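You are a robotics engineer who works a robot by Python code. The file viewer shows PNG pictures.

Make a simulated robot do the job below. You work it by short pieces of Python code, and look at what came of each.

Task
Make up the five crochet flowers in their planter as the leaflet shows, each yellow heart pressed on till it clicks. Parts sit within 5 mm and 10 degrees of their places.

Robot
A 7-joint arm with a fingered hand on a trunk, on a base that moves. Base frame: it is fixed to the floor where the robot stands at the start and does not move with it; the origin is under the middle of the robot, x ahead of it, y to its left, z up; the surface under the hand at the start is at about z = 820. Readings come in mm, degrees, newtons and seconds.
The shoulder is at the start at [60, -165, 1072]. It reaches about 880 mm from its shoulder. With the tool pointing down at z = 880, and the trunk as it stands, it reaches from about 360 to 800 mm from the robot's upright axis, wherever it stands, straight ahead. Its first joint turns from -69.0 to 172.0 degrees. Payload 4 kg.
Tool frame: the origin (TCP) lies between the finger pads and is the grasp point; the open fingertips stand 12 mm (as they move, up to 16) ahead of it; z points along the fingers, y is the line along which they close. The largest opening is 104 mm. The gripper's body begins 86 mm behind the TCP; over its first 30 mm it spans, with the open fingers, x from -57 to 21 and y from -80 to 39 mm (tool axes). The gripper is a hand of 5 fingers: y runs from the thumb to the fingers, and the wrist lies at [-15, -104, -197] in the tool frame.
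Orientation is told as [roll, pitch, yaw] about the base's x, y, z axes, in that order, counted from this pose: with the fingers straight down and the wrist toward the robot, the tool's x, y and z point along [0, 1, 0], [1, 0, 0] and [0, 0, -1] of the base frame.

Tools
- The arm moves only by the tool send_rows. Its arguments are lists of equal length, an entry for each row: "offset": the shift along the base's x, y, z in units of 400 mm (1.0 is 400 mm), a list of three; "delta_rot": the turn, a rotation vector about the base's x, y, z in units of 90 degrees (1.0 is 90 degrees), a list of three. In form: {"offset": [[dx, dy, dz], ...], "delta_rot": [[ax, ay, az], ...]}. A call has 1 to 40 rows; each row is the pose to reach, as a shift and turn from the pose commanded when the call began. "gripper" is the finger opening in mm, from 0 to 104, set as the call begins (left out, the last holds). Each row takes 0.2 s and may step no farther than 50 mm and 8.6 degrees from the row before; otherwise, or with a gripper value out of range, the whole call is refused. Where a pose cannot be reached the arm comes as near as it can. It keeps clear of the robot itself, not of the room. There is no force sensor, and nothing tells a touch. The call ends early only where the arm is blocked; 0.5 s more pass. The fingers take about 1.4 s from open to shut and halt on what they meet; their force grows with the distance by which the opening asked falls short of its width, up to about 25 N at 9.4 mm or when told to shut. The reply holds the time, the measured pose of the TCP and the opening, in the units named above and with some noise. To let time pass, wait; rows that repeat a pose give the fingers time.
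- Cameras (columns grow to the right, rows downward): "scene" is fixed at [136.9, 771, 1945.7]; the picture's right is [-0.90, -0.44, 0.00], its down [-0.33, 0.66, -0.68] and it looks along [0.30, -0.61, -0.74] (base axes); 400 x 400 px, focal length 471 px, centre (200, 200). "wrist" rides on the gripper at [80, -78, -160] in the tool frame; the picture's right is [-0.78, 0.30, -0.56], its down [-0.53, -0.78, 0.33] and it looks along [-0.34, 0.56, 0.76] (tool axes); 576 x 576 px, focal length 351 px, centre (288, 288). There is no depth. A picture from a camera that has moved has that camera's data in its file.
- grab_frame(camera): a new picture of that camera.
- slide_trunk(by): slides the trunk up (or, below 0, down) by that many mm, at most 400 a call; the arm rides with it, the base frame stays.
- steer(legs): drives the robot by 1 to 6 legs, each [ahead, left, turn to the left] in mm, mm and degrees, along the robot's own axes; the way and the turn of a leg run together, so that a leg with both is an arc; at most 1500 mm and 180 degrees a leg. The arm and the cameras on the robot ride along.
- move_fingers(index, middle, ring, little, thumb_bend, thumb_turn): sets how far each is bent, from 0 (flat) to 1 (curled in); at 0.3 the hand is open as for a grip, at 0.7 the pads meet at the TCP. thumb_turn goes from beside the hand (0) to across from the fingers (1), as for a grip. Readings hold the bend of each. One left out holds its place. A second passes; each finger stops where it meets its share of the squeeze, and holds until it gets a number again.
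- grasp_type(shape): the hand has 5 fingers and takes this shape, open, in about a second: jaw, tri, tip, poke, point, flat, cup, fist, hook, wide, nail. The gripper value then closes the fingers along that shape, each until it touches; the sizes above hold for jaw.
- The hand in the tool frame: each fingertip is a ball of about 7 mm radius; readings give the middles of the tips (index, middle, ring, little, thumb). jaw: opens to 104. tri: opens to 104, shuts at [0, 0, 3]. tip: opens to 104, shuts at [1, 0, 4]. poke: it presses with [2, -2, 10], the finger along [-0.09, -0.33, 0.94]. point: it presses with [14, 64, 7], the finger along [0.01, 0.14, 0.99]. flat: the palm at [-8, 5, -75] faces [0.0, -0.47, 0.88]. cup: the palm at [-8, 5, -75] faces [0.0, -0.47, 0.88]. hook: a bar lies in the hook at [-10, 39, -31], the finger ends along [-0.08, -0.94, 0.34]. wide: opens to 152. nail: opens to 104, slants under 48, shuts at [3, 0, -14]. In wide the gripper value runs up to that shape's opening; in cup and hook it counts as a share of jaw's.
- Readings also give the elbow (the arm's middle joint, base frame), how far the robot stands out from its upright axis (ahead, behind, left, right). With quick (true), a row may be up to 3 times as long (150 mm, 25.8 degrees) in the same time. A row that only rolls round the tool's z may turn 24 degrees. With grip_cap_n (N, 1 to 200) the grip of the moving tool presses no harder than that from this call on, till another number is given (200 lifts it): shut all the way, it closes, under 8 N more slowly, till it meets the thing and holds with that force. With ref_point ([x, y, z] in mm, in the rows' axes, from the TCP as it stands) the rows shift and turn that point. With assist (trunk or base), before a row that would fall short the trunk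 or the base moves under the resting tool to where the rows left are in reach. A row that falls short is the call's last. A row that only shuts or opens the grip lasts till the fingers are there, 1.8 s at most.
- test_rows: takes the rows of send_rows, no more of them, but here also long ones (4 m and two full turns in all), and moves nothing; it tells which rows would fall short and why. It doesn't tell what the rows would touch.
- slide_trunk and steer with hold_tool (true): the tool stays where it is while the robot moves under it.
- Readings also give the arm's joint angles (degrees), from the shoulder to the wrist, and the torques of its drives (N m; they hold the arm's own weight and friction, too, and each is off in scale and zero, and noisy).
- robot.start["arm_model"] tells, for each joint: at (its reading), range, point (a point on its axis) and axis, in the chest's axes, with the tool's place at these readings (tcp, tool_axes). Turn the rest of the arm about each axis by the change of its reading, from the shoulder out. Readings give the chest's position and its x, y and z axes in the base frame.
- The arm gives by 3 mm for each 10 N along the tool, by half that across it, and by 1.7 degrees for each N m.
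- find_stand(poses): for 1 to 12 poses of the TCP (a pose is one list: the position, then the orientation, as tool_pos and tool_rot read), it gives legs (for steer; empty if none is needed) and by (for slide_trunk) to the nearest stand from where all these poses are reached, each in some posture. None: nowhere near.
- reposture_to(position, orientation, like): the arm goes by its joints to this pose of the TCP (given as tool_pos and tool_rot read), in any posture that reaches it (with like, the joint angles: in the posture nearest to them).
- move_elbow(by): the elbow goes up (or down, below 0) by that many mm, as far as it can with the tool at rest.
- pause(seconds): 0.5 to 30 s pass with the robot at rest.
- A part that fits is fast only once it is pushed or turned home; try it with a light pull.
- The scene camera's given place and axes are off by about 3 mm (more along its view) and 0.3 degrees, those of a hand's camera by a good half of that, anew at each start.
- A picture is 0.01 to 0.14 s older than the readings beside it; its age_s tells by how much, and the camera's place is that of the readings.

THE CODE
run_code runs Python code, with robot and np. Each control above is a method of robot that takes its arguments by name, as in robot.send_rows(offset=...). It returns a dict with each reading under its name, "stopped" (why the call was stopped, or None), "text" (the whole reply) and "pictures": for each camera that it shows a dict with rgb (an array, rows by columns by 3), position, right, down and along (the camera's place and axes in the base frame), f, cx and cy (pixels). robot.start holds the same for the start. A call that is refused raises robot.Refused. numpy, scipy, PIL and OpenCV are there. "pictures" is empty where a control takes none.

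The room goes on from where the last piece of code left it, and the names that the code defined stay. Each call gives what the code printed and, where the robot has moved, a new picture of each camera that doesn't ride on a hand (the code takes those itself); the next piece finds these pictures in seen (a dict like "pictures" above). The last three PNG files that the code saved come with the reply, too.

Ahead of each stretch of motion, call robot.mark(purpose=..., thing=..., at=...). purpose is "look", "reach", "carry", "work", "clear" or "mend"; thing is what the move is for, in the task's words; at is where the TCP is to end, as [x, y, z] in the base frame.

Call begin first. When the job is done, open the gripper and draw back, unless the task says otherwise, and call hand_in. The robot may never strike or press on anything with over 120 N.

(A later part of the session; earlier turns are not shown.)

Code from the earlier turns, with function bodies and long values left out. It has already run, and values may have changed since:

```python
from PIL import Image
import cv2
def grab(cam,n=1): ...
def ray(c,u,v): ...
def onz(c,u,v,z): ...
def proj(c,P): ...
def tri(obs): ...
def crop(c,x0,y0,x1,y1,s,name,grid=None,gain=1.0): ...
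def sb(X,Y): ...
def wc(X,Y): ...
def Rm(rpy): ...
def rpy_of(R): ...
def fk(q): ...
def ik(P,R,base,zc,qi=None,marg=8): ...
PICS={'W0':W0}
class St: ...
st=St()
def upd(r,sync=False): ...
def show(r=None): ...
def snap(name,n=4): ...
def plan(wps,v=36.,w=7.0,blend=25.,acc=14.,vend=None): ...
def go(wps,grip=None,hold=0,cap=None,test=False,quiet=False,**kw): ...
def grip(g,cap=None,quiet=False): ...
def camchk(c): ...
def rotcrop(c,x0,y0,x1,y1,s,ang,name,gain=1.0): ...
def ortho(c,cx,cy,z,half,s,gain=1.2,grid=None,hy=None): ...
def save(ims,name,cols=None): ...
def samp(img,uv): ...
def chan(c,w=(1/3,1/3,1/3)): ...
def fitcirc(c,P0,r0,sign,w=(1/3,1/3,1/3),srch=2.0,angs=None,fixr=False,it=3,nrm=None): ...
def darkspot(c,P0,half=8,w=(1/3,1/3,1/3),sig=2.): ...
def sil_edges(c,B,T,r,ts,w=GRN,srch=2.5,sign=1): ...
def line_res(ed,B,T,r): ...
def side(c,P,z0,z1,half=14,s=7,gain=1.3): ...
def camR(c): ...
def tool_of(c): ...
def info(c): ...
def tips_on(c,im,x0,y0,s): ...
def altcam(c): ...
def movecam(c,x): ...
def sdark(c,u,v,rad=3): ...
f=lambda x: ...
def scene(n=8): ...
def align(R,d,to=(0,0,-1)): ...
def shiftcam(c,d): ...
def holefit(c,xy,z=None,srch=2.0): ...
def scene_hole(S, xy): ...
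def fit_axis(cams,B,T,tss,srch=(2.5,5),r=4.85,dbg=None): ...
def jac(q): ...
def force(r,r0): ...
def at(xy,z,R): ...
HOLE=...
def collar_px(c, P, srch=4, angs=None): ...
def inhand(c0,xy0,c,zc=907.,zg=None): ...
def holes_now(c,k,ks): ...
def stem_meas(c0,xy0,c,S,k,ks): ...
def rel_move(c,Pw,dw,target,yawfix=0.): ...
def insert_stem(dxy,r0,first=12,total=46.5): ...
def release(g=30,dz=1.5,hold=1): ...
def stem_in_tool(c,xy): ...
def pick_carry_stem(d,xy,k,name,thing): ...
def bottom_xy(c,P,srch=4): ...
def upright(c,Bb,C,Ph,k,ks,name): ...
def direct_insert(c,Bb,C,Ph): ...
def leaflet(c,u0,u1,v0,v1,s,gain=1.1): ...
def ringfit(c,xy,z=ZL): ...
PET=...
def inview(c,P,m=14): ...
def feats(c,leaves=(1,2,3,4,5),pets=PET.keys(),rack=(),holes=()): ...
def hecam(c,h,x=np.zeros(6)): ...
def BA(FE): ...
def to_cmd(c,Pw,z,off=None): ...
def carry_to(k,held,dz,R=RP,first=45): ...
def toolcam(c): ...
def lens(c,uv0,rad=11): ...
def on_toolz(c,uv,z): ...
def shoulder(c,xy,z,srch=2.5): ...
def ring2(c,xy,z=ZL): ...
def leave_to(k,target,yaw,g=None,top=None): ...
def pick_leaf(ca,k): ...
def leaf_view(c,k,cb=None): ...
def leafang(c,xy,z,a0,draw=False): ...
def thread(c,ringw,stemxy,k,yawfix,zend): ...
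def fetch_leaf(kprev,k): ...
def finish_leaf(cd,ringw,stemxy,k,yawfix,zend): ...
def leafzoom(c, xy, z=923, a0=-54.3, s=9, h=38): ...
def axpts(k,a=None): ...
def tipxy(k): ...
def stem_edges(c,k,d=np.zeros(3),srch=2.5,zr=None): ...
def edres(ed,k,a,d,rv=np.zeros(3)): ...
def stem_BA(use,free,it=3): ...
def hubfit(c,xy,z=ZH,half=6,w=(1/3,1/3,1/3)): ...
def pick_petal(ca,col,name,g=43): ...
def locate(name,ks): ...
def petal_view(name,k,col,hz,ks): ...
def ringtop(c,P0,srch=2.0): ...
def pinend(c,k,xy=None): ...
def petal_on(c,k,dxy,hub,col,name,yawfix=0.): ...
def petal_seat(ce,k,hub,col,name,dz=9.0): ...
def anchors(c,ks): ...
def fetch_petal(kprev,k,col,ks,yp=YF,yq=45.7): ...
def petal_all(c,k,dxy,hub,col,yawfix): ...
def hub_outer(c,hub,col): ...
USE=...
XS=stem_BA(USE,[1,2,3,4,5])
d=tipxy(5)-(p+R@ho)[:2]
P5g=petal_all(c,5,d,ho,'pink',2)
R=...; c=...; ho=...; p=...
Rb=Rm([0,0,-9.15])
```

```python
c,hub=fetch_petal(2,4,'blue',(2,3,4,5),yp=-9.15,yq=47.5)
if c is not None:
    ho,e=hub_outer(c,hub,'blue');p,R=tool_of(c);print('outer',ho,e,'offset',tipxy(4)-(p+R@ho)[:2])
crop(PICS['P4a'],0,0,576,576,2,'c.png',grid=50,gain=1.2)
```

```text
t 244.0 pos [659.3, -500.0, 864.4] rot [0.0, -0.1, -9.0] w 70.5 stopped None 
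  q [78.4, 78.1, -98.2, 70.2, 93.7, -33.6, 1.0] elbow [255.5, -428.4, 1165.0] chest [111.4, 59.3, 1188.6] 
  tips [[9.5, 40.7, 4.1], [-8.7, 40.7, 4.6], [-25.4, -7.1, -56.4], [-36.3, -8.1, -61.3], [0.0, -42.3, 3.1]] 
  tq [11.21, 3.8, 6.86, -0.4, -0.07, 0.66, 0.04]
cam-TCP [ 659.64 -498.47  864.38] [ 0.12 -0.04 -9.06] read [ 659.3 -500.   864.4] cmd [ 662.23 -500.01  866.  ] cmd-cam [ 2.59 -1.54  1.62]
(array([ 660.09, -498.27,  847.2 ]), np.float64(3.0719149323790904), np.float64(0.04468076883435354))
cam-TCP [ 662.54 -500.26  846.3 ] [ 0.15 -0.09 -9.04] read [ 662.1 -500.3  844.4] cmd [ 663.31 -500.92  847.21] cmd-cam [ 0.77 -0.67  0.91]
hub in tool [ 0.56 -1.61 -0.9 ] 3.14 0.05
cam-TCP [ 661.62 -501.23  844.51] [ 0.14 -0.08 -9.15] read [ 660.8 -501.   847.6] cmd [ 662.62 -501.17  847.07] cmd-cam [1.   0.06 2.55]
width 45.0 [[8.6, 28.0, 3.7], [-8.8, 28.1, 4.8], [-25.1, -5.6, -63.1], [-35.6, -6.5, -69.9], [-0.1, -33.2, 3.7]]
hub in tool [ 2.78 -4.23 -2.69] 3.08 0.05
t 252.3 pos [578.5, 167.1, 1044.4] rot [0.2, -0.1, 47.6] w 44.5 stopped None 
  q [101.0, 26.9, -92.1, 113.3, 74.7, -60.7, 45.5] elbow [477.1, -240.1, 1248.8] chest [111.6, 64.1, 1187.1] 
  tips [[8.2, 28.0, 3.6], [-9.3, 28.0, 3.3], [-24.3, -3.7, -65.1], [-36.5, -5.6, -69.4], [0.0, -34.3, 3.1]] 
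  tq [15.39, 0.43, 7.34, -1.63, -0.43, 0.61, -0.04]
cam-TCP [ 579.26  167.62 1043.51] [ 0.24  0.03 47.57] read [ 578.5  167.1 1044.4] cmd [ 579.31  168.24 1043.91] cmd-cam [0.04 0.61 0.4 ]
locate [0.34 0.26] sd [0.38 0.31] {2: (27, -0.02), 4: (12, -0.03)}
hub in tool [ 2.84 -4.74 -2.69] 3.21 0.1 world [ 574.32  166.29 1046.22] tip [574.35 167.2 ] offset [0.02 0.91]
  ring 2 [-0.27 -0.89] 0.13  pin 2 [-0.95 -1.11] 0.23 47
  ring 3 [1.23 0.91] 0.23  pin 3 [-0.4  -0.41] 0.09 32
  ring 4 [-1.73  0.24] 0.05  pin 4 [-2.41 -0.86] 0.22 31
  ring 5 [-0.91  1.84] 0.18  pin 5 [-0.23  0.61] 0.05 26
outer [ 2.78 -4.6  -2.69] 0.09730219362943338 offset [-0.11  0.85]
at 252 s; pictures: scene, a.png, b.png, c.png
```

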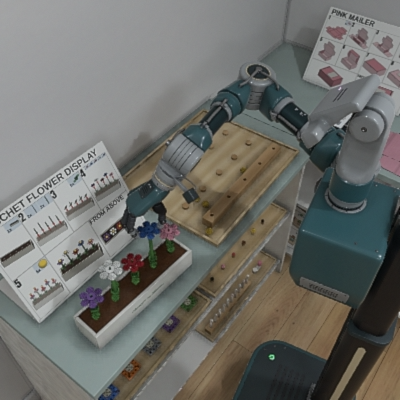

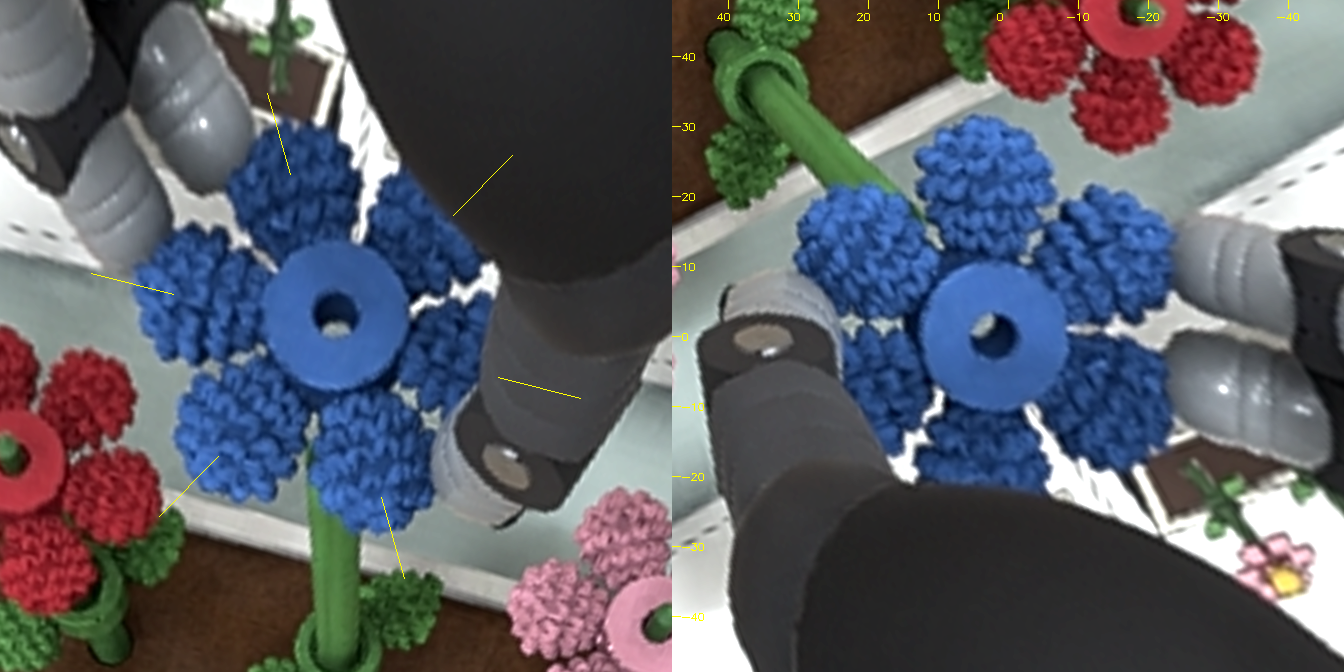

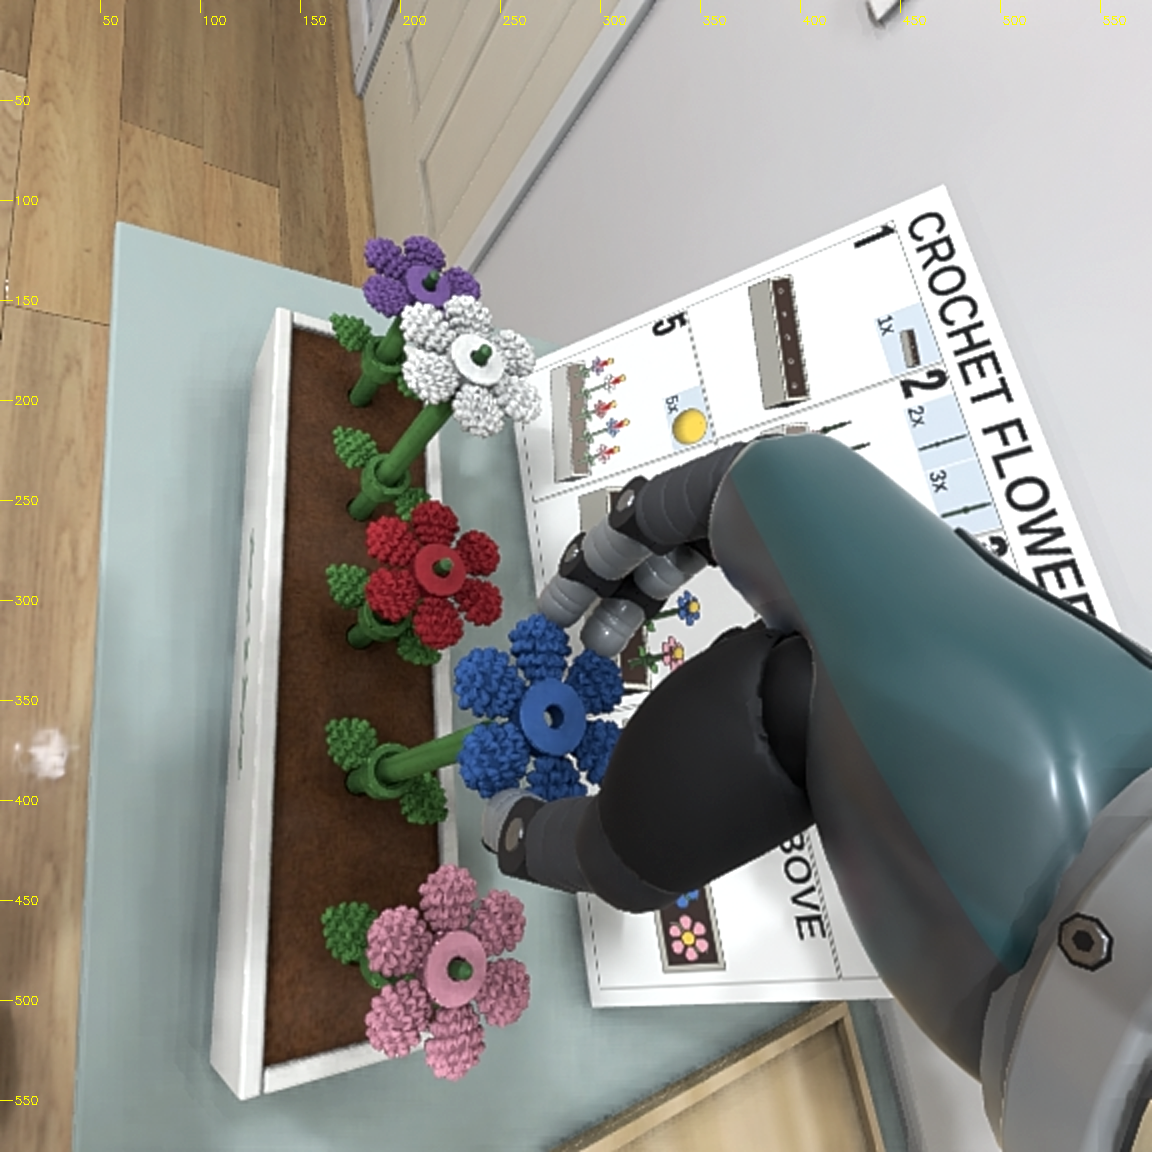

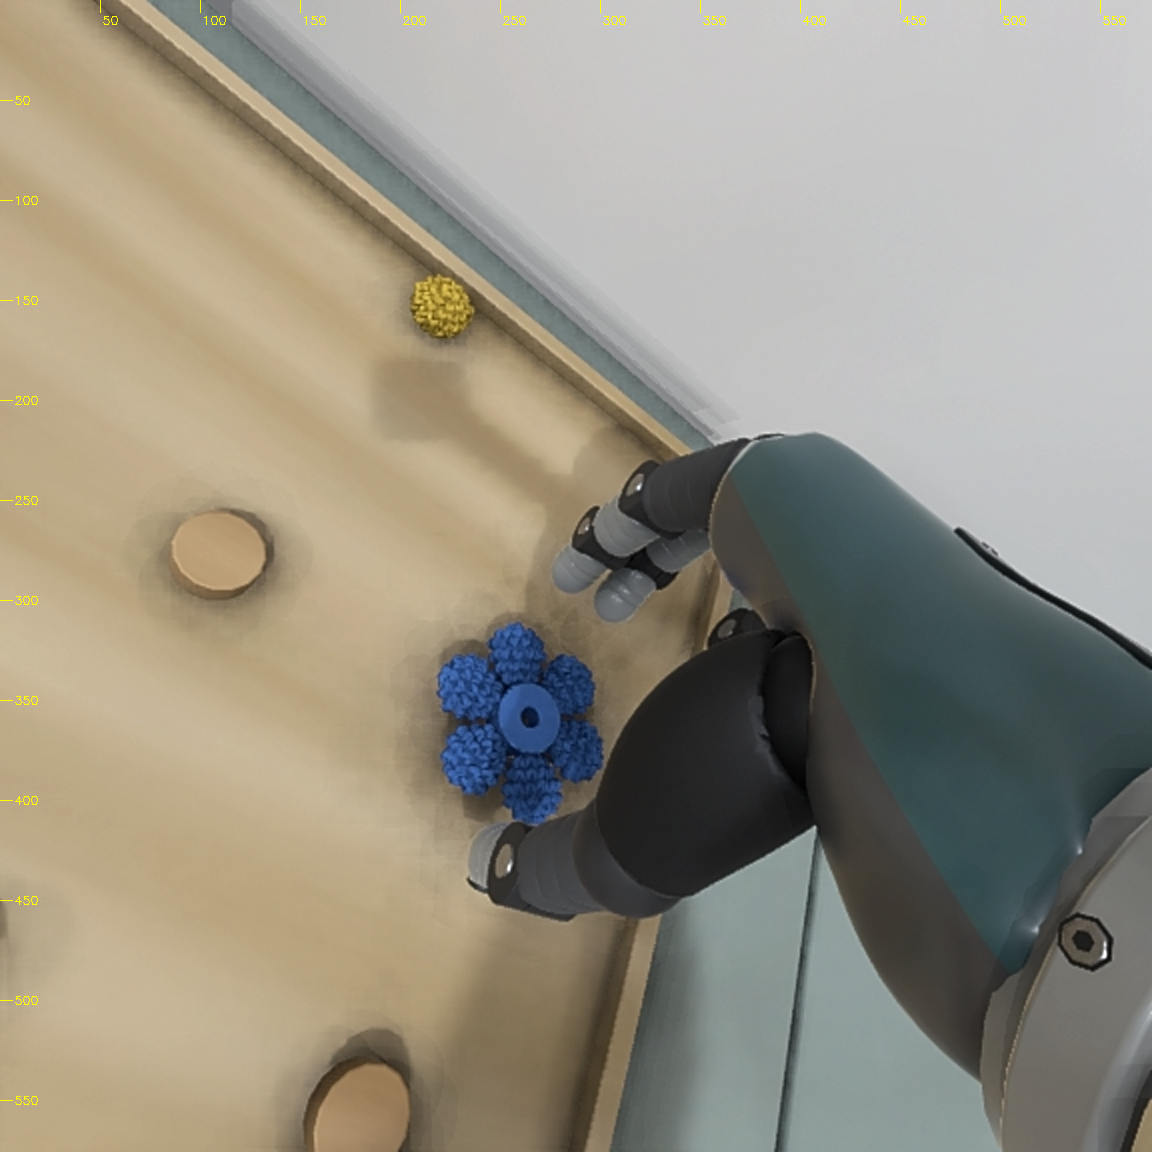

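```python
ho=on_toolz(c,proj(toolcam(c),np.array([2.8,4.65,2.69])),-1.3);p,R=tool_of(c);d=tipxy(4)-(p+R@ho)[:2];print(ho,d)
P4g=petal_all(c,4,d,ho,'blue',0)
YEL=(.5,.5,-1.)
def yellow(c): 
    a=c['rgb'].astype(float);return (a[...,0]+a[...,1])/2-a[...,2]-0.42*(a[...,0]+a[...,1])/2
def heartblob(c,P0,s=6,half=20):
    im=ortho(c,P0[0],P0[1],P0[2],half,s,1.0).astype(float);m=((im[...,0]+im[...,1])/2*0.55>im[...,2]+2)&(im[...,0]>im[...,1]*.98)&(im[...,1]>im[...,0]*.7)
    m=cv2.morphologyEx(m.astype(np.uint8),cv2.MORPH_CLOSE,np.ones((7,7),np.uint8));m=cv2.morphologyEx(m,cv2.MORPH_OPEN,np.ones((7,7),np.uint8))
    n,lab,stt,cen=cv2.connectedComponentsWithStats(m)
    if n<2:return None
    j=1+np.argmin(np.hypot(*(cen[1:]-half*s).T)-np.sqrt(stt[1:,4])*.3);I,J=np.nonzero(lab==j);w,v=np.linalg.eigh(np.cov(I,J))
    return np.array([P0[0]+half-(I.mean()+.5)/s,P0[1]+half-(J.mean()+.5)/s,P0[2]]),4*np.sqrt(w)/s
HRT={1:np.array([601.,-153]),2:np.array([563.,-141]),3:np.array([508.,-47]),4:np.array([520.,-338]),5:np.array([789.,-432])}
for k in HRT:
    obs=[]
    for n in ['W0','W1b','A1','A2','A4','C1','C2','E1','F1','G1','L1a','L2a','L3a','L4a','L5a','P4a','P4b','L4i']:
        c=PICS[n]
        if not inview(c,np.r_[HRT[k],835],30):continue
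        x=heartblob(c,np.r_[HRT[k],835.])
        if x is None or x[1][0]<19.5 or x[1][0]>23.5: continue
        v=x[0]-c['position'];an=np.degrees(np.arctan2(np.hypot(*v[:2]),-v[2]));obs.append((c,*proj(c,x[0])));print('  ',k,n,x[0][:2],x[1],round(an))
    if len(obs)>1: print(k,tri(obs)[0])
save([side(PICS[n],HRT[k],812,858,half=20,s=7) for n,k in(('L1a',1),('L1a',2),('L4i',3),('L4i',2),('P4a',5),('A2',3),('W0',1),('C2',4))],'b.png',4)
```

```text
[ 2.11 -4.01 -1.3 ] [-1.    0.85]
F [ 1.09  0.52 -0.93] hub [ 2.28 -3.71 -1.3 ] 3.15 45.2
cam-TCP [ 578.74  169.35 1028.05] [ 0.25 -0.08 47.52] read [ 578.2  169.5 1027.8] cmd [ 578.31  169.09 1029.69] cmd-cam [-0.44 -0.26  1.64]
in the hole [30.56 49.89 57.67]
shift px (-0.1618078883899443, -0.4384256730280143)
cam-TCP [ 578.87  169.05 1018.53] [ 0.17 -0.06 47.56] read [ 575.7  169.  1018. ] cmd [ 578.31  169.09 1019.19] cmd-cam [-0.57  0.04  0.65]
F [-0.53 -0.4   3.17] 45.0
cam-TCP [ 577.67  168.48 1016.9 ] [ 0.18  0.04 47.53] read [ 577.3  168.8 1017.7] cmd [ 578.31  169.09 1019.19] cmd-cam [0.64 0.61 2.29]
   1 W0 [ 607.81 -149.6 ] [22.1  29.66] 48
   1 W1b [ 607.47 -149.16] [22.05 26.22] 39
   1 A4 [ 606.91 -152.43] [21.8 24.8] 29
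   1 C1 [ 606.79 -149.95] [22.   26.67] 41
   1 C2 [ 607.97 -149.84] [21.96 30.03] 47
   1 G1 [ 606.65 -149.44] [22.11 28.57] 44
   1 L1a [ 603.04 -151.96] [22.51 23.65] 21
   1 L3a [ 605.8 -148.6] [22.09 32.26] 51
   1 L4a [ 606.36 -148.5 ] [22.13 35.91] 60
   1 L5a [ 605.11 -148.11] [22.71 36.85] 66
1 [ 604.53 -151.55  837.71]
   2 A4 [ 570.93 -144.08] [22.28 23.97] 25
   2 C1 [ 570.87 -141.66] [22.04 26.48] 39
   2 C2 [ 571.94 -141.98] [20.79 29.14] 45
   2 E1 [ 571.55 -142.38] [22.87 24.85] 34
   2 F1 [ 570.37 -140.84] [21.76 33.01] 52
   2 G1 [ 570.57 -141.34] [22.51 27.46] 41
   2 L1a [ 566.87 -143.64] [22.77 22.84] 14
   2 L2a [ 568.11 -140.27] [22.44 25.99] 35
   2 L3a [ 569.52 -140.1 ] [22.09 32.  ] 50
   2 L4a [ 570.19 -139.48] [21.75 38.29] 59
   2 L5a [ 569.1  -138.44] [22.57 39.77] 66
   2 L4i [ 571.03 -146.4 ] [22.79 32.73] 54
2 [ 568.74 -143.2   837.72]
   3 A1 [510.84 -46.77] [22.12 23.27] 17
   3 A2 [512.1  -46.88] [22.41 23.59] 21
   3 A4 [511.28 -47.04] [22.23 23.08] 15
   3 C2 [512.07 -41.7 ] [19.58 37.48] 50
   3 E1 [512.36 -45.16] [22.75 26.01] 33
   3 G1 [510.68 -42.51] [20.57 32.67] 44
   3 L1a [506.38 -42.7 ] [21.04 23.67] 34
3 [508.74 -47.65 841.58]
   4 W1b [ 524.14 -340.51] [22.07 24.39] 26
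   4 C1 [ 522.72 -340.38] [22.81 23.75] 23
   4 C2 [ 524.81 -341.09] [21.36 24.56] 29
   4 E1 [ 525.62 -342.46] [19.98 24.63] 40
   4 F1 [ 523.23 -340.43] [20.7  26.79] 35
   4 L3a [ 520.87 -340.79] [23.03 23.75] 8
   4 L4a [ 521.71 -340.63] [22.05 27.47] 31
   4 L5a [ 520.89 -339.94] [21.3  33.51] 49
4 [ 522.11 -340.96  837.14]
   5 W0 [ 798.07 -433.37] [22.14 26.89] 54
   5 W1b [ 799.19 -433.71] [22.53 25.73] 49
   5 A4 [ 798.51 -436.58] [20.96 31.75] 54
   5 P4a [ 797.67 -433.86] [23.28 27.35] 47
   5 P4b [ 798.07 -434.98] [23.39 26.75] 50
5 [ 795.38 -433.64  837.58]
at 256 s; pictures: scene, a.png, b.png
```

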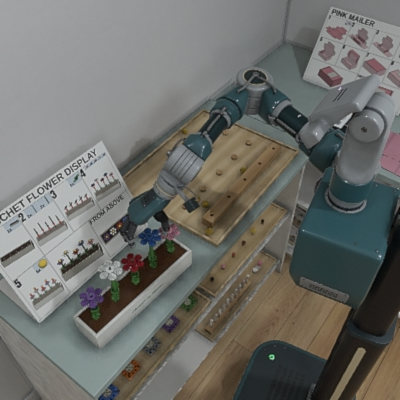

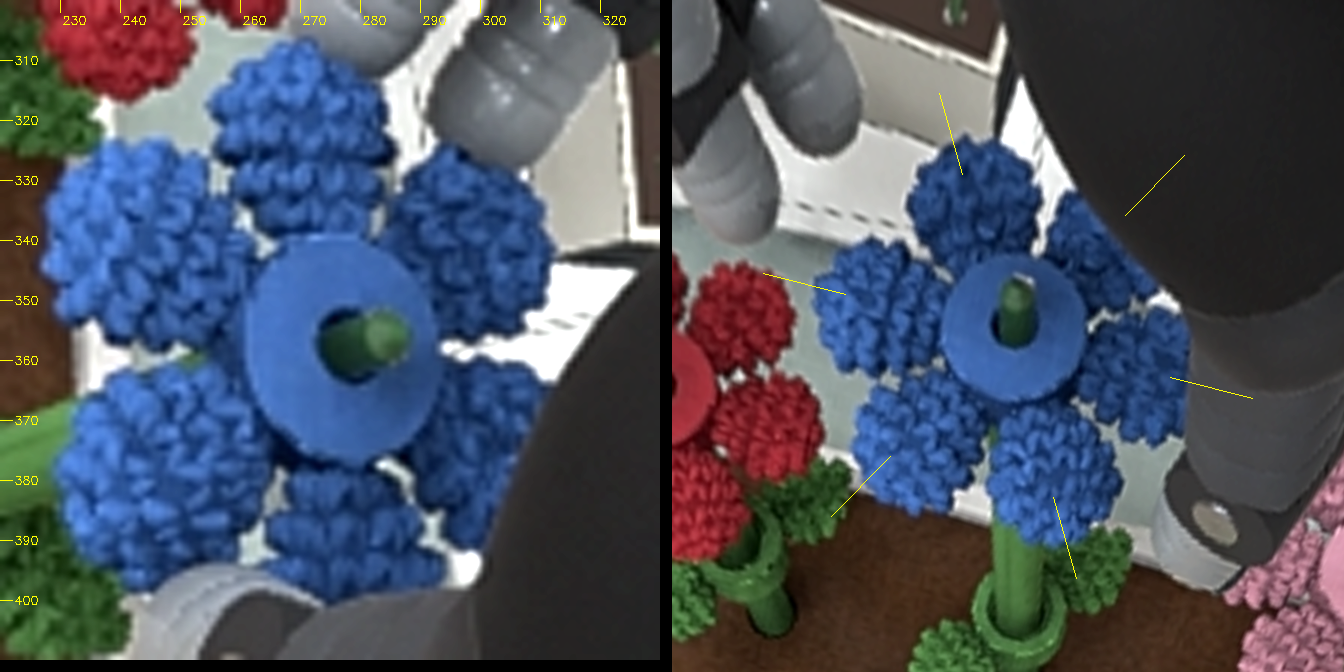

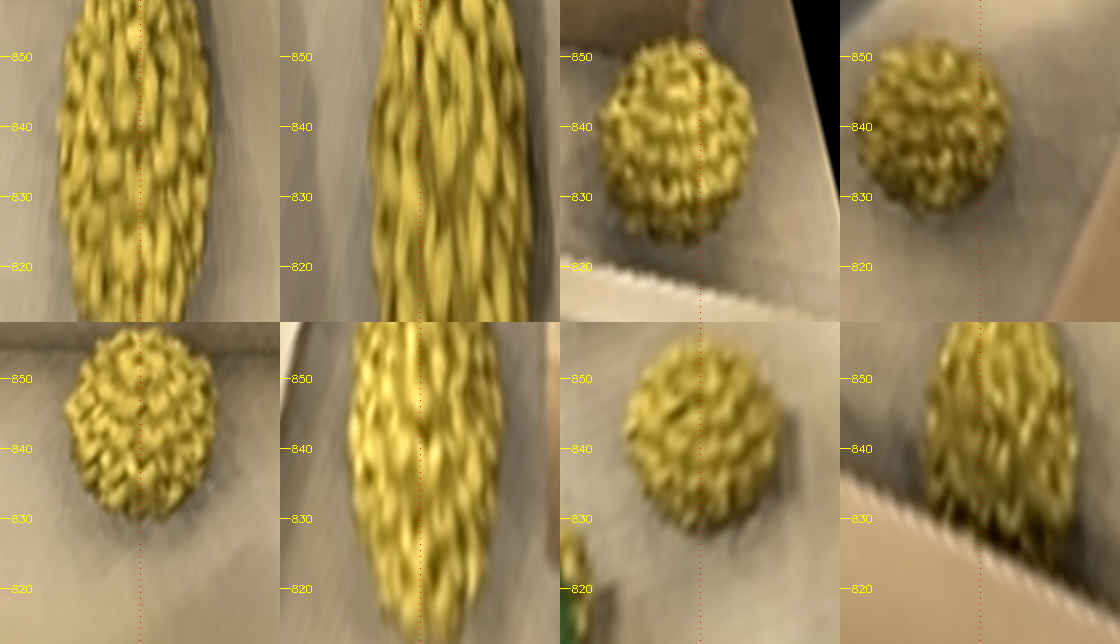

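```python
import inspect
print(st.cp, rpy_of(st.cR))
print(list(PICS.keys()))
```

```text
[ 578.31  169.09 1019.19] [ 0.   0.  47.5]
['W0', 'W1', 'W1b', 'A1', 'A2', 'A3', 'A4', 'A4b', 'B1', 'B2', 'B3', 'B4', 'B5', 'B6', 'C1', 'C2', 'C3', 'D1', 'D2', 'D3', 'E1', 'Eg', 'Eh', 'E4', 'E5', 'F1', 'Fg', 'Fh', 'F4', 'G1', 'Gg', 'Gh', 'G4', 'L1a', 'F3', 'G3', 'L1b', 'L1c', 'L1d', 't39', 'L1f', 'L1g', 'L2a', 'L2b', 'L2c', 'L2d', 't46', 't47', 'L2g', 'L3a', 'L3b', 'L3c', 'L3d', 't53', 't54', 'L3g', 'L4a', 'L4b', 'L4c', 'L4d', 't60', 't61', 'L4g', 'L4h', 'L4i', 'L4j', 'L4k', 'L4m', 'L5a', 'L5b', 'L5c', 'L5d', 't72', 't73', 'L5g', 'P1a', 'P1b', 'P1c', 'P1d', 'P1e', 'P1f', 'P1g', 'P3a', 'P3b', 'P3c', 'P3d', 'P3e', 'P3f', 'P3g', 'P5a', 'P5b', 'P5c', 'P5d', 'P5e', 'P5f', 'P5g', 'P2a', 'P2b', 'P2c', 'P2d', 'P2e', 'P2f', 'P2g', 'P4a', 'P4b', 'P4c', 'P4d', 'P4e', 'P4f', 'P4g']
at 256 s; pictures: none, as the robot has not moved
```

```python
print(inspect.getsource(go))
S=scene()
print(type(S), S.keys() if isinstance(S,dict) else '')
im=cv2.resize(S['rgb'],None,fx=2.5,fy=2.5,interpolation=cv2.INTER_CUBIC);save(im,'sc.png')
c=snap('now0');save(cv2.resize(c['rgb'],None,fx=1.6,fy=1.6,interpolation=cv2.INTER_CUBIC),'now.png')
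print(st.r.keys()); print(st.r['text'] if 'text' in st.r else '')
```

```text
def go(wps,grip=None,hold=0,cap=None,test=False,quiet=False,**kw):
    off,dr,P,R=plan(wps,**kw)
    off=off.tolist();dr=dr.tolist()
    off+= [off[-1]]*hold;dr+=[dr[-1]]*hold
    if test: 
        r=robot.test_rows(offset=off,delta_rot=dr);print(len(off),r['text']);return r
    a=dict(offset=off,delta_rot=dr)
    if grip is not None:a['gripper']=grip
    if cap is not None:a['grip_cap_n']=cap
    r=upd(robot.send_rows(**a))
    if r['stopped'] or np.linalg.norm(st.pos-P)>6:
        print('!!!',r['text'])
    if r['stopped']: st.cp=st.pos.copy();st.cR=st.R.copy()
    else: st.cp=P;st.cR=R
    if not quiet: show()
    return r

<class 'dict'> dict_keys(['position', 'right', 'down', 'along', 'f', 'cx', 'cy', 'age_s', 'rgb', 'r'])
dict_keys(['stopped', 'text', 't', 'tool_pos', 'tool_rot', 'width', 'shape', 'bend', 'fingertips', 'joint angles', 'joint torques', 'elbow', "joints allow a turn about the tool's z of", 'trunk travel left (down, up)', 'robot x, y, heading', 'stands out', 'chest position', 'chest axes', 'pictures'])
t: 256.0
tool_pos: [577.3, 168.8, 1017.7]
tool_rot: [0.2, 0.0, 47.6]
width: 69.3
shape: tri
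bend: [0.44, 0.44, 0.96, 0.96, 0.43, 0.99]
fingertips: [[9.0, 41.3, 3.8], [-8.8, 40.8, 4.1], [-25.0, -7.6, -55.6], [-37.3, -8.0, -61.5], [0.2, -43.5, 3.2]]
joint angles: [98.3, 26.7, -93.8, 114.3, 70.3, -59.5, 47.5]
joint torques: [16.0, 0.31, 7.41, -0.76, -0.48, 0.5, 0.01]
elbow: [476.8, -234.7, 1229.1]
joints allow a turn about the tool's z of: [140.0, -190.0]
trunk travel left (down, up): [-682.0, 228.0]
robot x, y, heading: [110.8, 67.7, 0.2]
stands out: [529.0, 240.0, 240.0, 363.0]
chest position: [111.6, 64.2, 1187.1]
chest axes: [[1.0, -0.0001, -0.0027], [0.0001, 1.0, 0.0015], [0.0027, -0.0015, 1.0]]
at 256 s; pictures: sc.png, now.png
```

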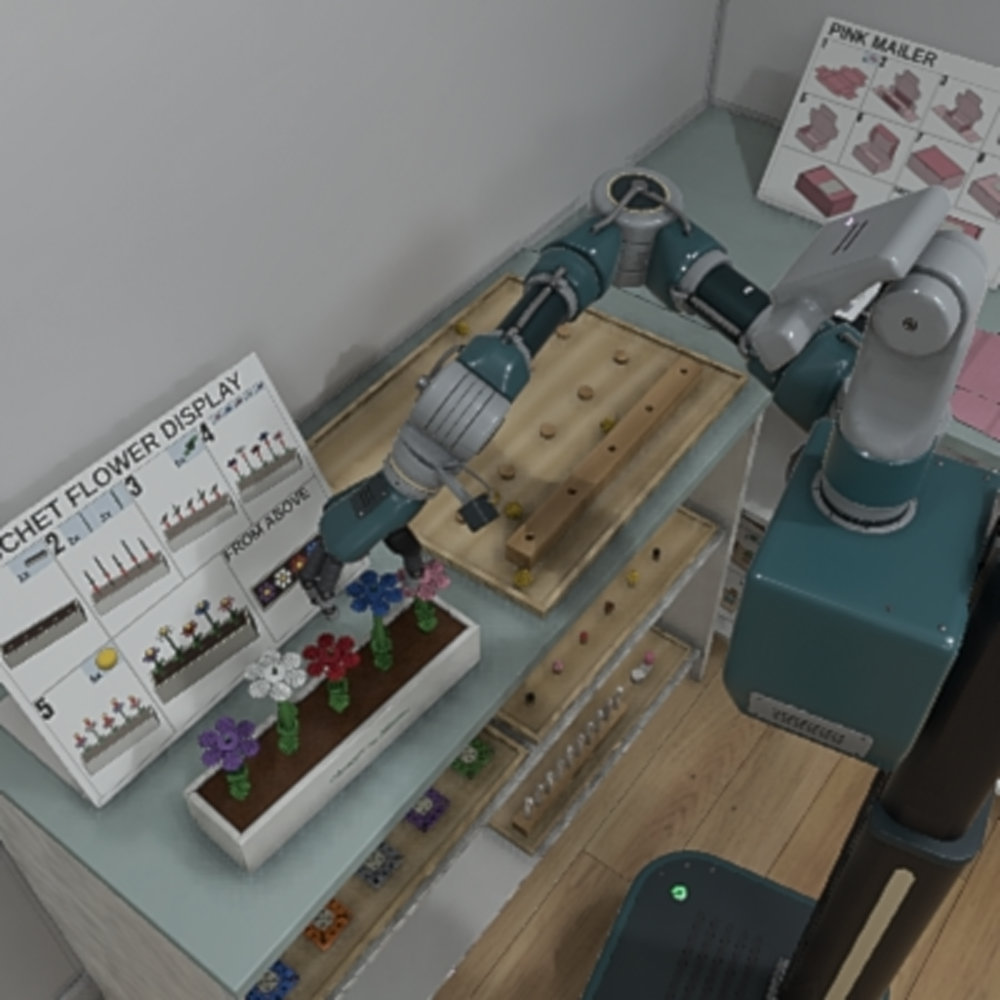

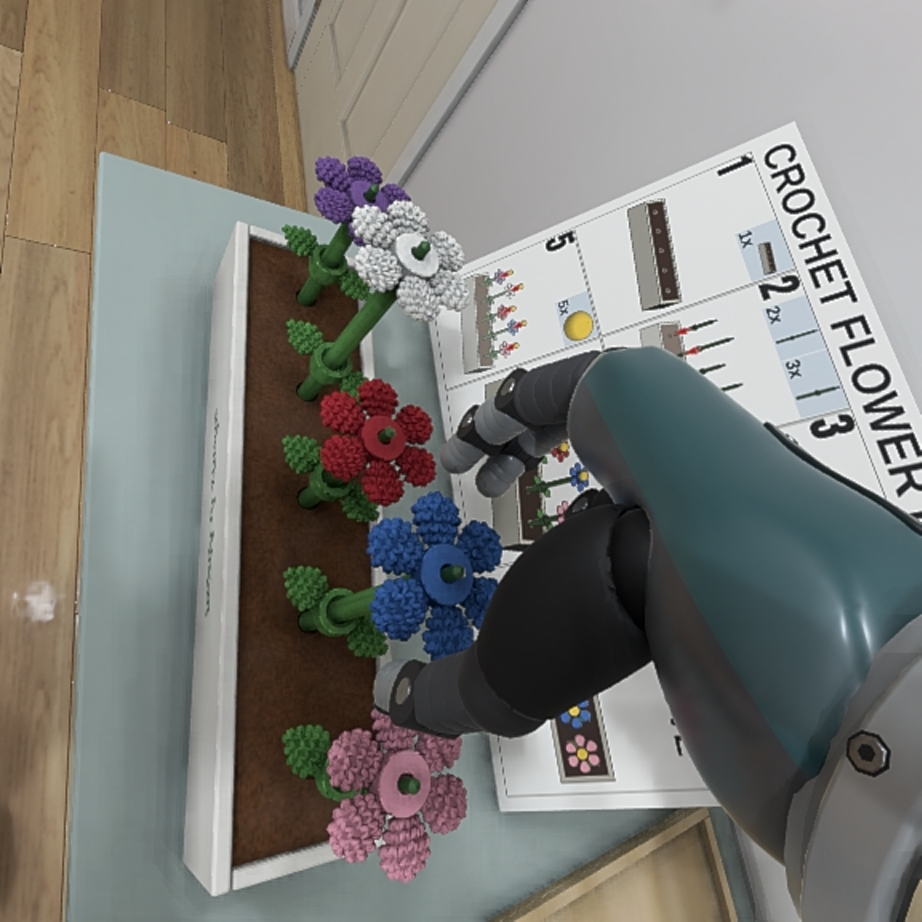

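```python
HRT={1:np.array([604.5,-151.5,837.6]),2:np.array([568.7,-143.2,837.6]),3:np.array([510,-47,837.6]),4:np.array([522.1,-341.0,837.6]),5:np.array([795.4,-433.6,837.6])}
def zoomP(c,P,half=22,n=240,gain=1.3):
    d=np.array(P)-c['position'];D=np.linalg.norm(d);d/=D
    rt=np.cross(d,[0,0,1.]);rt/=np.linalg.norm(rt);up=np.cross(rt,d)
    i,j=np.mgrid[0:n,0:n];s=n/2/half
    X=np.array(P)+rt*(((j+.5)/s-half)[...,None])+up*((half-(i+.5)/s)[...,None])
    uv=(proj(c,X)-.5).astype(np.float32);im=np.clip(cv2.remap(c['rgb'],uv[...,0],uv[...,1],cv2.INTER_CUBIC)*gain,0,255).astype(np.uint8)
    return im,D,np.degrees(np.arccos(-d[2])),np.degrees(np.arctan2(d[1],d[0]))
ims=[]
for h,P in HRT.items():
    L=[]
    for nm,c in PICS.items():
        if inview(c,P,15):
            im,D,el,az=zoomP(c,P)
            ctr=im[100:140,100:140].reshape(-1,3).astype(float).mean(0)
            if (ctr[0]+ctr[1])/2*.55>ctr[2] and ctr[1]>.7*ctr[0] and ctr[0]>ctr[1]*.98: L.append((D,nm,el,az,im))
    L.sort(key=lambda t:t[0]); print(h,[(n,int(D),int(e),int(a)) for D,n,e,a,_ in L])
    pick=L[:3]+sorted(L[3:],key=lambda t:-t[2]/t[0])[:2]
    for D,n,e,a,im in pick:
        im=im.copy();cv2.putText(im,'%d %s %d %d %d'%(h,n,D,e,a),(3,14),0,.45,(255,0,0),1);cv2.circle(im,(120,120),2,(255,0,0),-1);ims.append(im)
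    ims+= [np.zeros((240,240,3),np.uint8)]*(5-len(pick))
save(ims,'hearts.png',5)
```

```text
1 [('P5c', 169, 5, -102), ('P5b', 170, 6, -103), ('P2b', 185, 24, 81), ('P2c', 185, 24, 81), ('L1b', 187, 24, 16), ('L1c', 187, 24, 16), ('P5a', 188, 6, -102), ('P2a', 202, 21, 82), ('L1a', 209, 21, 16), ('L2a', 237, 37, 51), ('P3b', 239, 45, 81), ('P3c', 239, 45, 80), ('P3a', 253, 42, 81), ('L3b', 291, 54, 63), ('L3c', 293, 54, 63), ('L3a', 298, 51, 63), ('Gg', 357, 43, 25), ('G1', 358, 43, 26), ('L4c', 366, 62, 68), ('L4b', 367, 62, 68), ('L4a', 374, 59, 68), ('C2', 424, 47, 40), ('C3', 424, 47, 40), ('A4', 431, 28, -22), ('A4b', 431, 28, -22), ('L5c', 453, 68, 71), ('L5b', 454, 67, 71), ('L5a', 461, 65, 71), ('C1', 477, 40, 40), ('L4h', 489, 54, -70), ('W1', 548, 38, 32), ('W1b', 548, 38, 32), ('W0', 634, 47, 32)]
2 [('L1b', 177, 16, 37), ('L1c', 177, 16, 37), ('L1a', 201, 14, 38), ('L2c', 218, 38, 65), ('L2b', 220, 39, 65), ('L2a', 230, 35, 65), ('L3b', 286, 53, 72), ('L3c', 288, 53, 71), ('L3a', 293, 50, 72), ('Eg', 310, 33, 7), ('E1', 311, 34, 7), ('Gg', 338, 40, 31), ('G1', 340, 40, 32), ('L4c', 363, 62, 74), ('L4b', 364, 62, 75), ('L4a', 371, 59, 74), ('C2', 409, 45, 46), ('C3', 410, 45, 46), ('A4', 415, 24, -25), ('A4b', 415, 24, -25), ('L5c', 451, 68, 76), ('L5b', 452, 67, 76), ('L5a', 459, 65, 76), ('C1', 464, 38, 45), ('Fg', 468, 52, 54), ('F1', 473, 52, 54), ('L4i', 486, 54, -78)]
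3 [('L1b', 213, 36, 98), ('L1c', 213, 36, 98), ('L1a', 233, 33, 98), ('A2', 280, 20, 14), ('A3', 282, 21, 12), ('Eg', 305, 32, 46), ('E1', 305, 32, 45), ('A1', 348, 17, 9), ('Gg', 357, 43, 58), ('G1', 359, 44, 58), ('A4', 390, 14, 13), ('A4b', 390, 14, 13), ('L4i', 407, 45, -86), ('L4j', 417, 46, -89), ('L4k', 425, 47, -91), ('L4m', 425, 47, -91), ('C2', 444, 49, 65), ('C3', 444, 49, 65), ('C1', 494, 42, 64)]
4 [('L3b', 173, 10, 44), ('L3c', 174, 11, 41), ('L3a', 189, 8, 38), ('L4c', 206, 35, 71), ('L4b', 207, 35, 72), ('L4a', 222, 31, 71), ('L5c', 273, 51, 75), ('L5b', 275, 51, 75), ('L5a', 286, 48, 75), ('Gg', 304, 32, -30), ('C2', 327, 28, 4), ('C3', 327, 28, 4), ('Eg', 335, 39, -54), ('E1', 336, 40, -54), ('Fg', 348, 34, 31), ('F1', 352, 35, 32), ('C1', 394, 23, 3), ('W1b', 475, 25, 0), ('W1', 475, 25, 0), ('W0', 533, 36, 11)]
5 [('P4c', 260, 49, -7), ('P4b', 261, 49, -7), ('P4a', 275, 47, -7), ('P3b', 297, 55, -27), ('P3c', 298, 55, -27), ('P3a', 306, 52, -27), ('A4', 649, 54, -43), ('A4b', 649, 54, -43), ('W1b', 649, 48, -11), ('W1', 649, 48, -11), ('W0', 726, 53, -3)]
at 256 s; pictures: hearts.png
```

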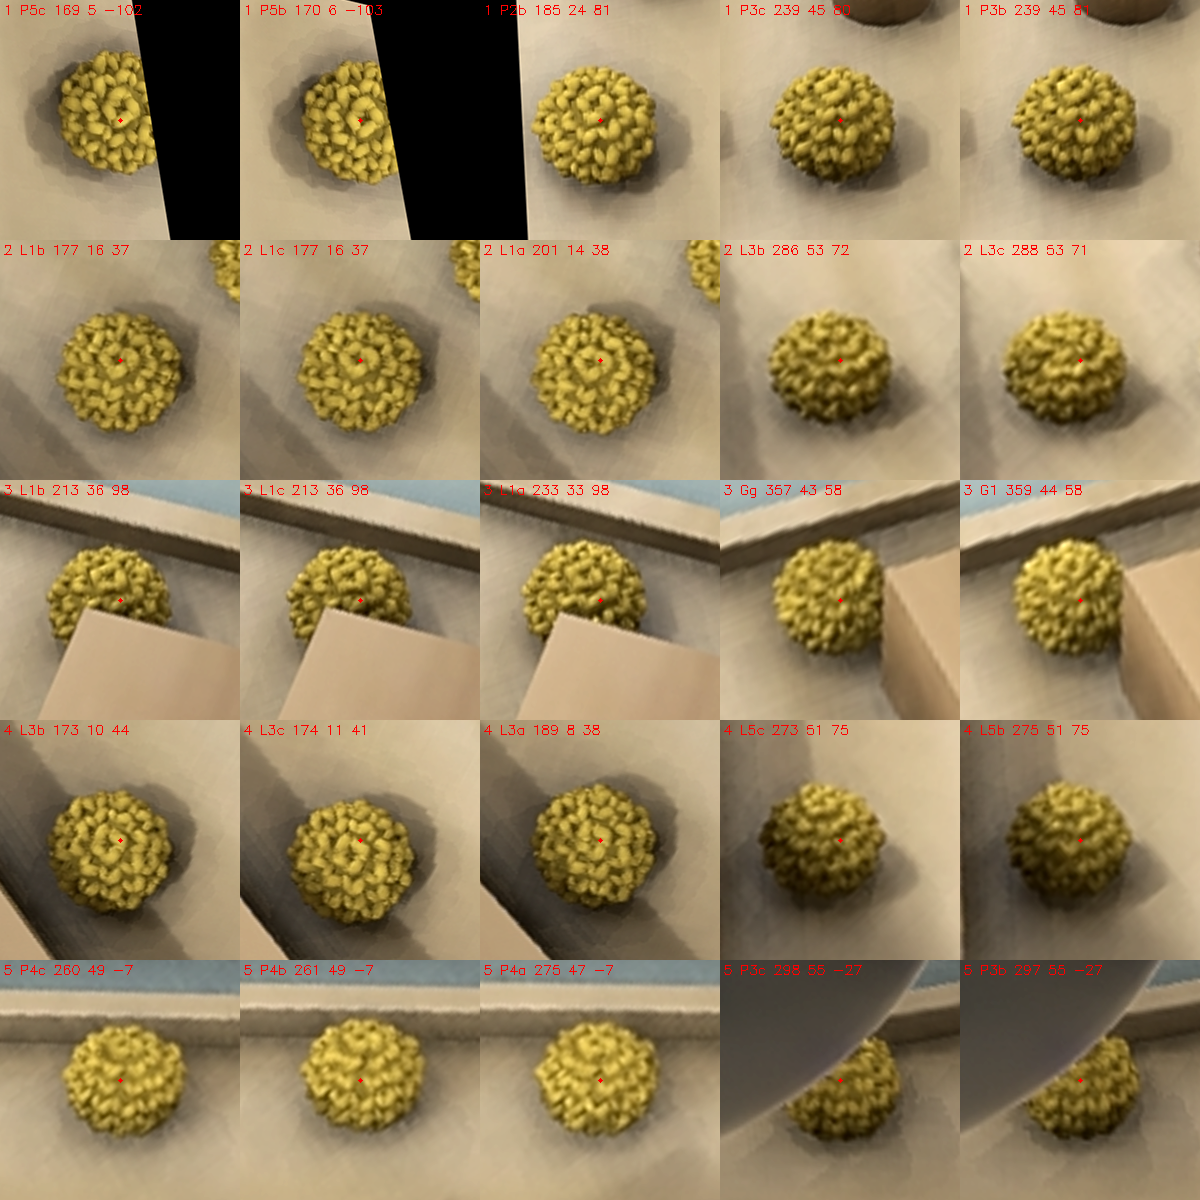

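```python
ims=[]
for nm in ['A2','A3','L1b','Eg']:
    c=PICS[nm]
    for z in [837.5,860]:
        im=ortho(c,515,-55,z,50,4,1.3,grid=10);cv2.putText(im,'%s z%d'%(nm,z),(150,390),0,.5,(255,0,0),1);ims.append(im)
save(ims,'h3.png',4)
ims=[]
for nm in ['L3a','L3b','L4b']:
    c=PICS[nm]
    for z in [837.5,860]:
        im=ortho(c,520,-341,z,50,4,1.3,grid=10);cv2.putText(im,'%s z%d'%(nm,z),(150,390),0,.5,(255,0,0),1);ims.append(im)
for nm in ['P4b','P4a']:
    c=PICS[nm]
    im=ortho(c,795,-433,837.5,50,4,1.3,grid=10);cv2.putText(im,'%s z%d'%(nm,837),(150,390),0,.5,(255,0,0),1);ims.append(im)
save(ims,'h4.png',4)
for h,ns in {1:['P2b','P2a','L1b','L1a','L2a','P3b','L3b'],2:['L1b','L1c','L1a','L2b','L2a','L3b'],3:['A2','A3','A1','Eg'],4:['L3a','L3b','L3c','L4b','L4a','L5b'],5:['P4a','P4b','P4c']}.items():
    for nm in ns:
        o=heartblob(PICS[nm],HRT[h]);print(h,nm,o[0].round(1),o[1].round(1))
```

```text
1 P2b [ 603.8 -152.5  837.6] [22.  23.7]
1 P2a [ 603.7 -151.4  837.6] [22.2 23.7]
1 L1b [ 602.8 -152.9  837.6] [22.1 23.7]
1 L1a [ 602.1 -152.2  837.6] [22.2 23.4]
1 L2a [ 600.9 -149.5  837.6] [16.9 26.7]
1 P3b [ 603.9 -151.8  837.6] [22.  29.4]
1 L3b [ 602.2 -152.8  837.6] [21.6 33.5]
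2 L1b [ 567.2 -144.7  837.6] [22.5 22.6]
2 L1c [ 567.4 -144.6  837.6] [22.6 22.6]
2 L1a [ 566.4 -144.   837.6] [22.5 22.5]
2 L2b [ 566.2 -145.7  837.6] [22.  26.6]
2 L2a [ 567.4 -142.   837.6] [22.2 25.6]
2 L3b [ 566.7 -144.5  837.6] [21.8 33.1]
3 A2 [511.1 -47.1 837.6] [22.2 23.4]
3 A3 [510.  -47.  837.6] [22.1 23.5]
3 A1 [510.1 -46.9 837.6] [21.9 23.1]
3 Eg [509.4 -46.  837.6] [22.3 25.9]
4 L3a [ 520.6 -341.   837.6] [22.8 23.4]
4 L3b [ 519.3 -341.3  837.6] [22.6 23.4]
4 L3c [ 518.1 -342.8  837.6] [22.7 23.6]
4 L4b [ 519.4 -341.4  837.6] [21.6 28.4]
4 L4a [ 521.2 -342.1  837.6] [21.7 27.2]
4 L5b [ 520.4 -340.7  837.6] [21.3 35. ]
5 P4a [ 797.  -433.6  837.6] [22.5 31.6]
5 P4b [ 798.1 -434.8  837.6] [22.7 33. ]
5 P4c [ 796.4 -434.8  837.6] [22.7 32.5]
at 256 s; pictures: h3.png, h4.png
```

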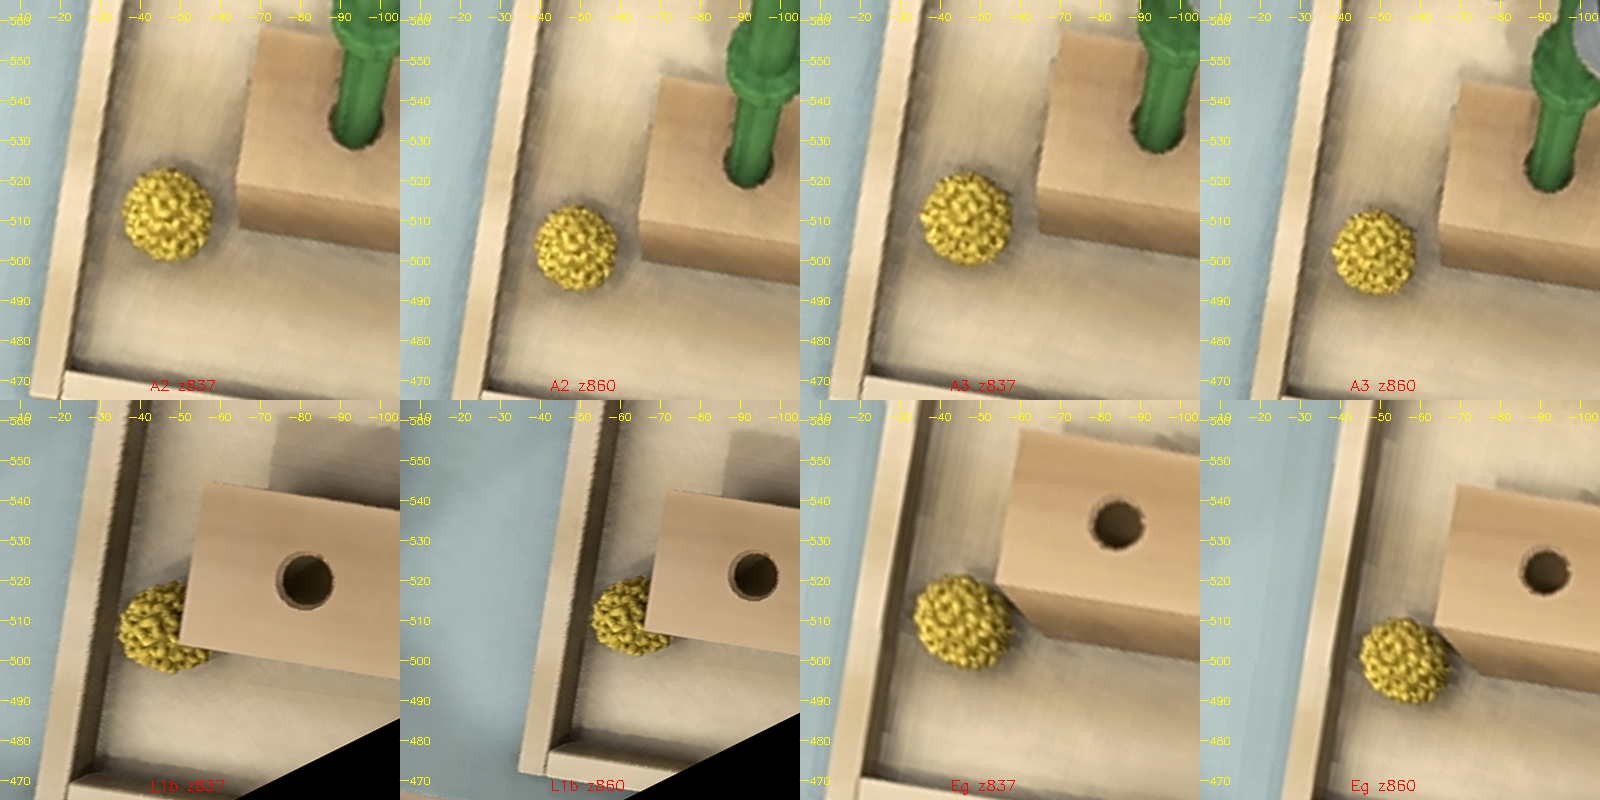

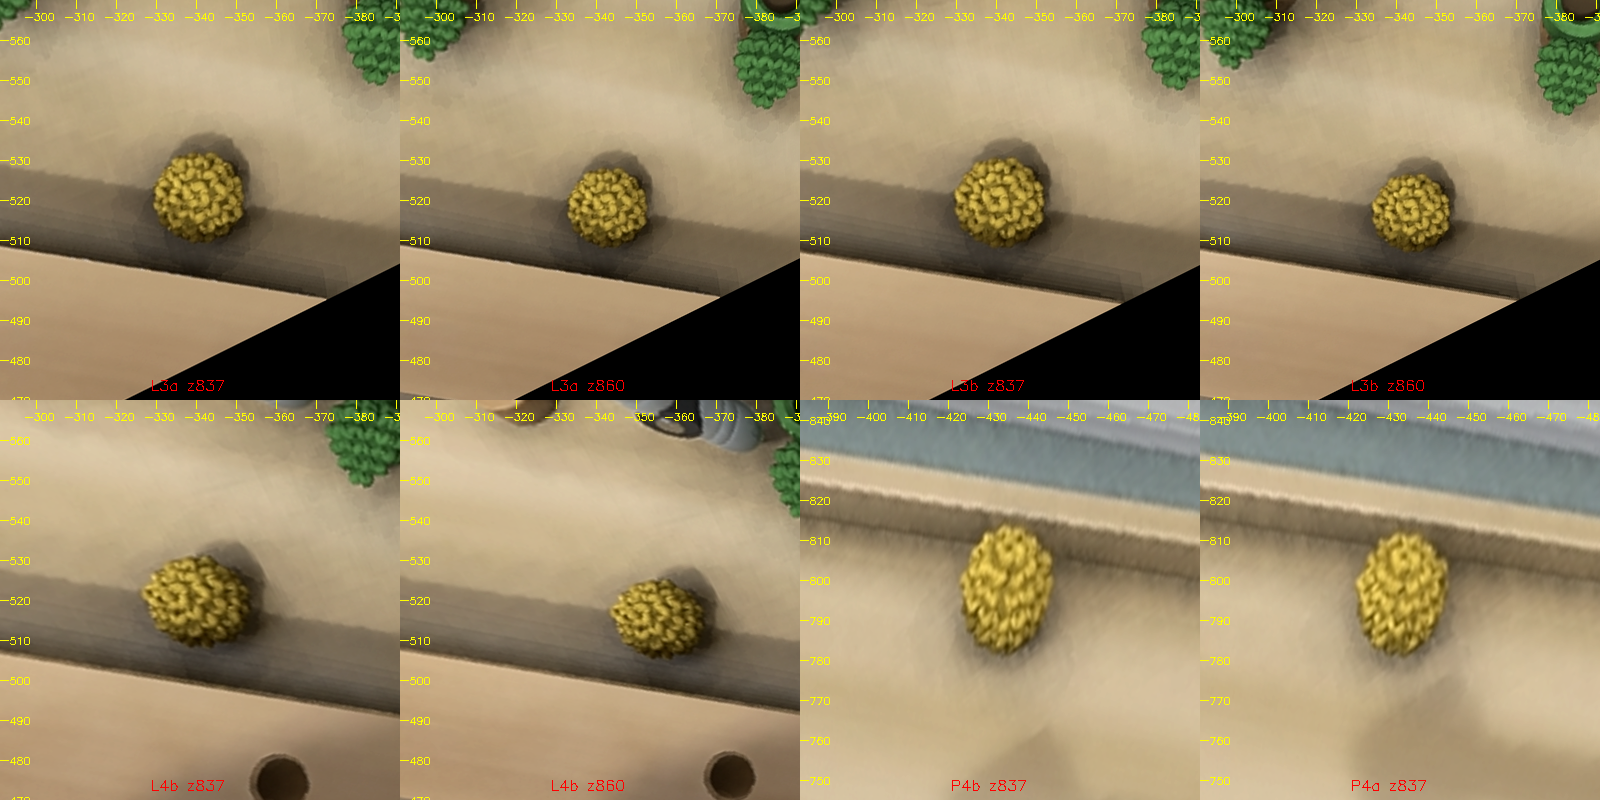

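```python
HRT={1:np.array([603.2,-152.0,837.6]),2:np.array([567.0,-144.3,837.6]),3:np.array([510.1,-47,837.6]),4:np.array([520.3,-341.3,837.6]),5:np.array([796.8,-434.2,837.6])}
OFF=np.array([0.8,2.2,0.])
R=Rm([0,0,30]);tg=at(HRT[1][:2],878,R)+[1,0,0]
robot.mark(purpose='reach',thing='yellow heart',at=at(HRT[1][:2],842,R).tolist())
leave_to(4,tg,30,top=1062)
c=snap('H1a')
def hview(c,P,name='h.png',extra=[]):
    im,D,el,az=zoomP(c,P,half=40,n=560)
    cv2.circle(im,(280,280),2,(255,0,0),-1)
    save([c['rgb'],im]+extra,name)
o=heartblob(c,HRT[1]);print(o);print(heartblob(c,HRT[2]));print(tool_of(c)[0],st.cp)
hview(c,o[0])
```

```text
t 259.7 pos [600.9, -151.7, 876.6] rot [0.0, 0.0, 29.9] w 69.3 stopped None 
  q [84.2, 72.4, -104.2, 116.2, 63.9, -38.4, 24.9] elbow [290.2, -418.3, 1168.1] chest [110.1, 61.1, 1188.8] 
  tips [[9.0, 41.3, 3.8], [-8.8, 40.8, 4.1], [-25.0, -7.6, -55.6], [-37.3, -8.0, -61.5], [0.2, -43.5, 3.2]] 
  tq [11.28, 1.58, 7.1, 0.98, -0.11, 0.61, -0.03]
(array([ 605.79, -152.61,  837.6 ]), array([22.43, 24.8 ]))
(array([ 569.99, -144.03,  837.6 ]), array([22.44, 23.66]))
[ 602.63 -152.74  876.94] [ 602.69 -153.79  878.  ]
at 260 s; pictures: scene, h.png
```

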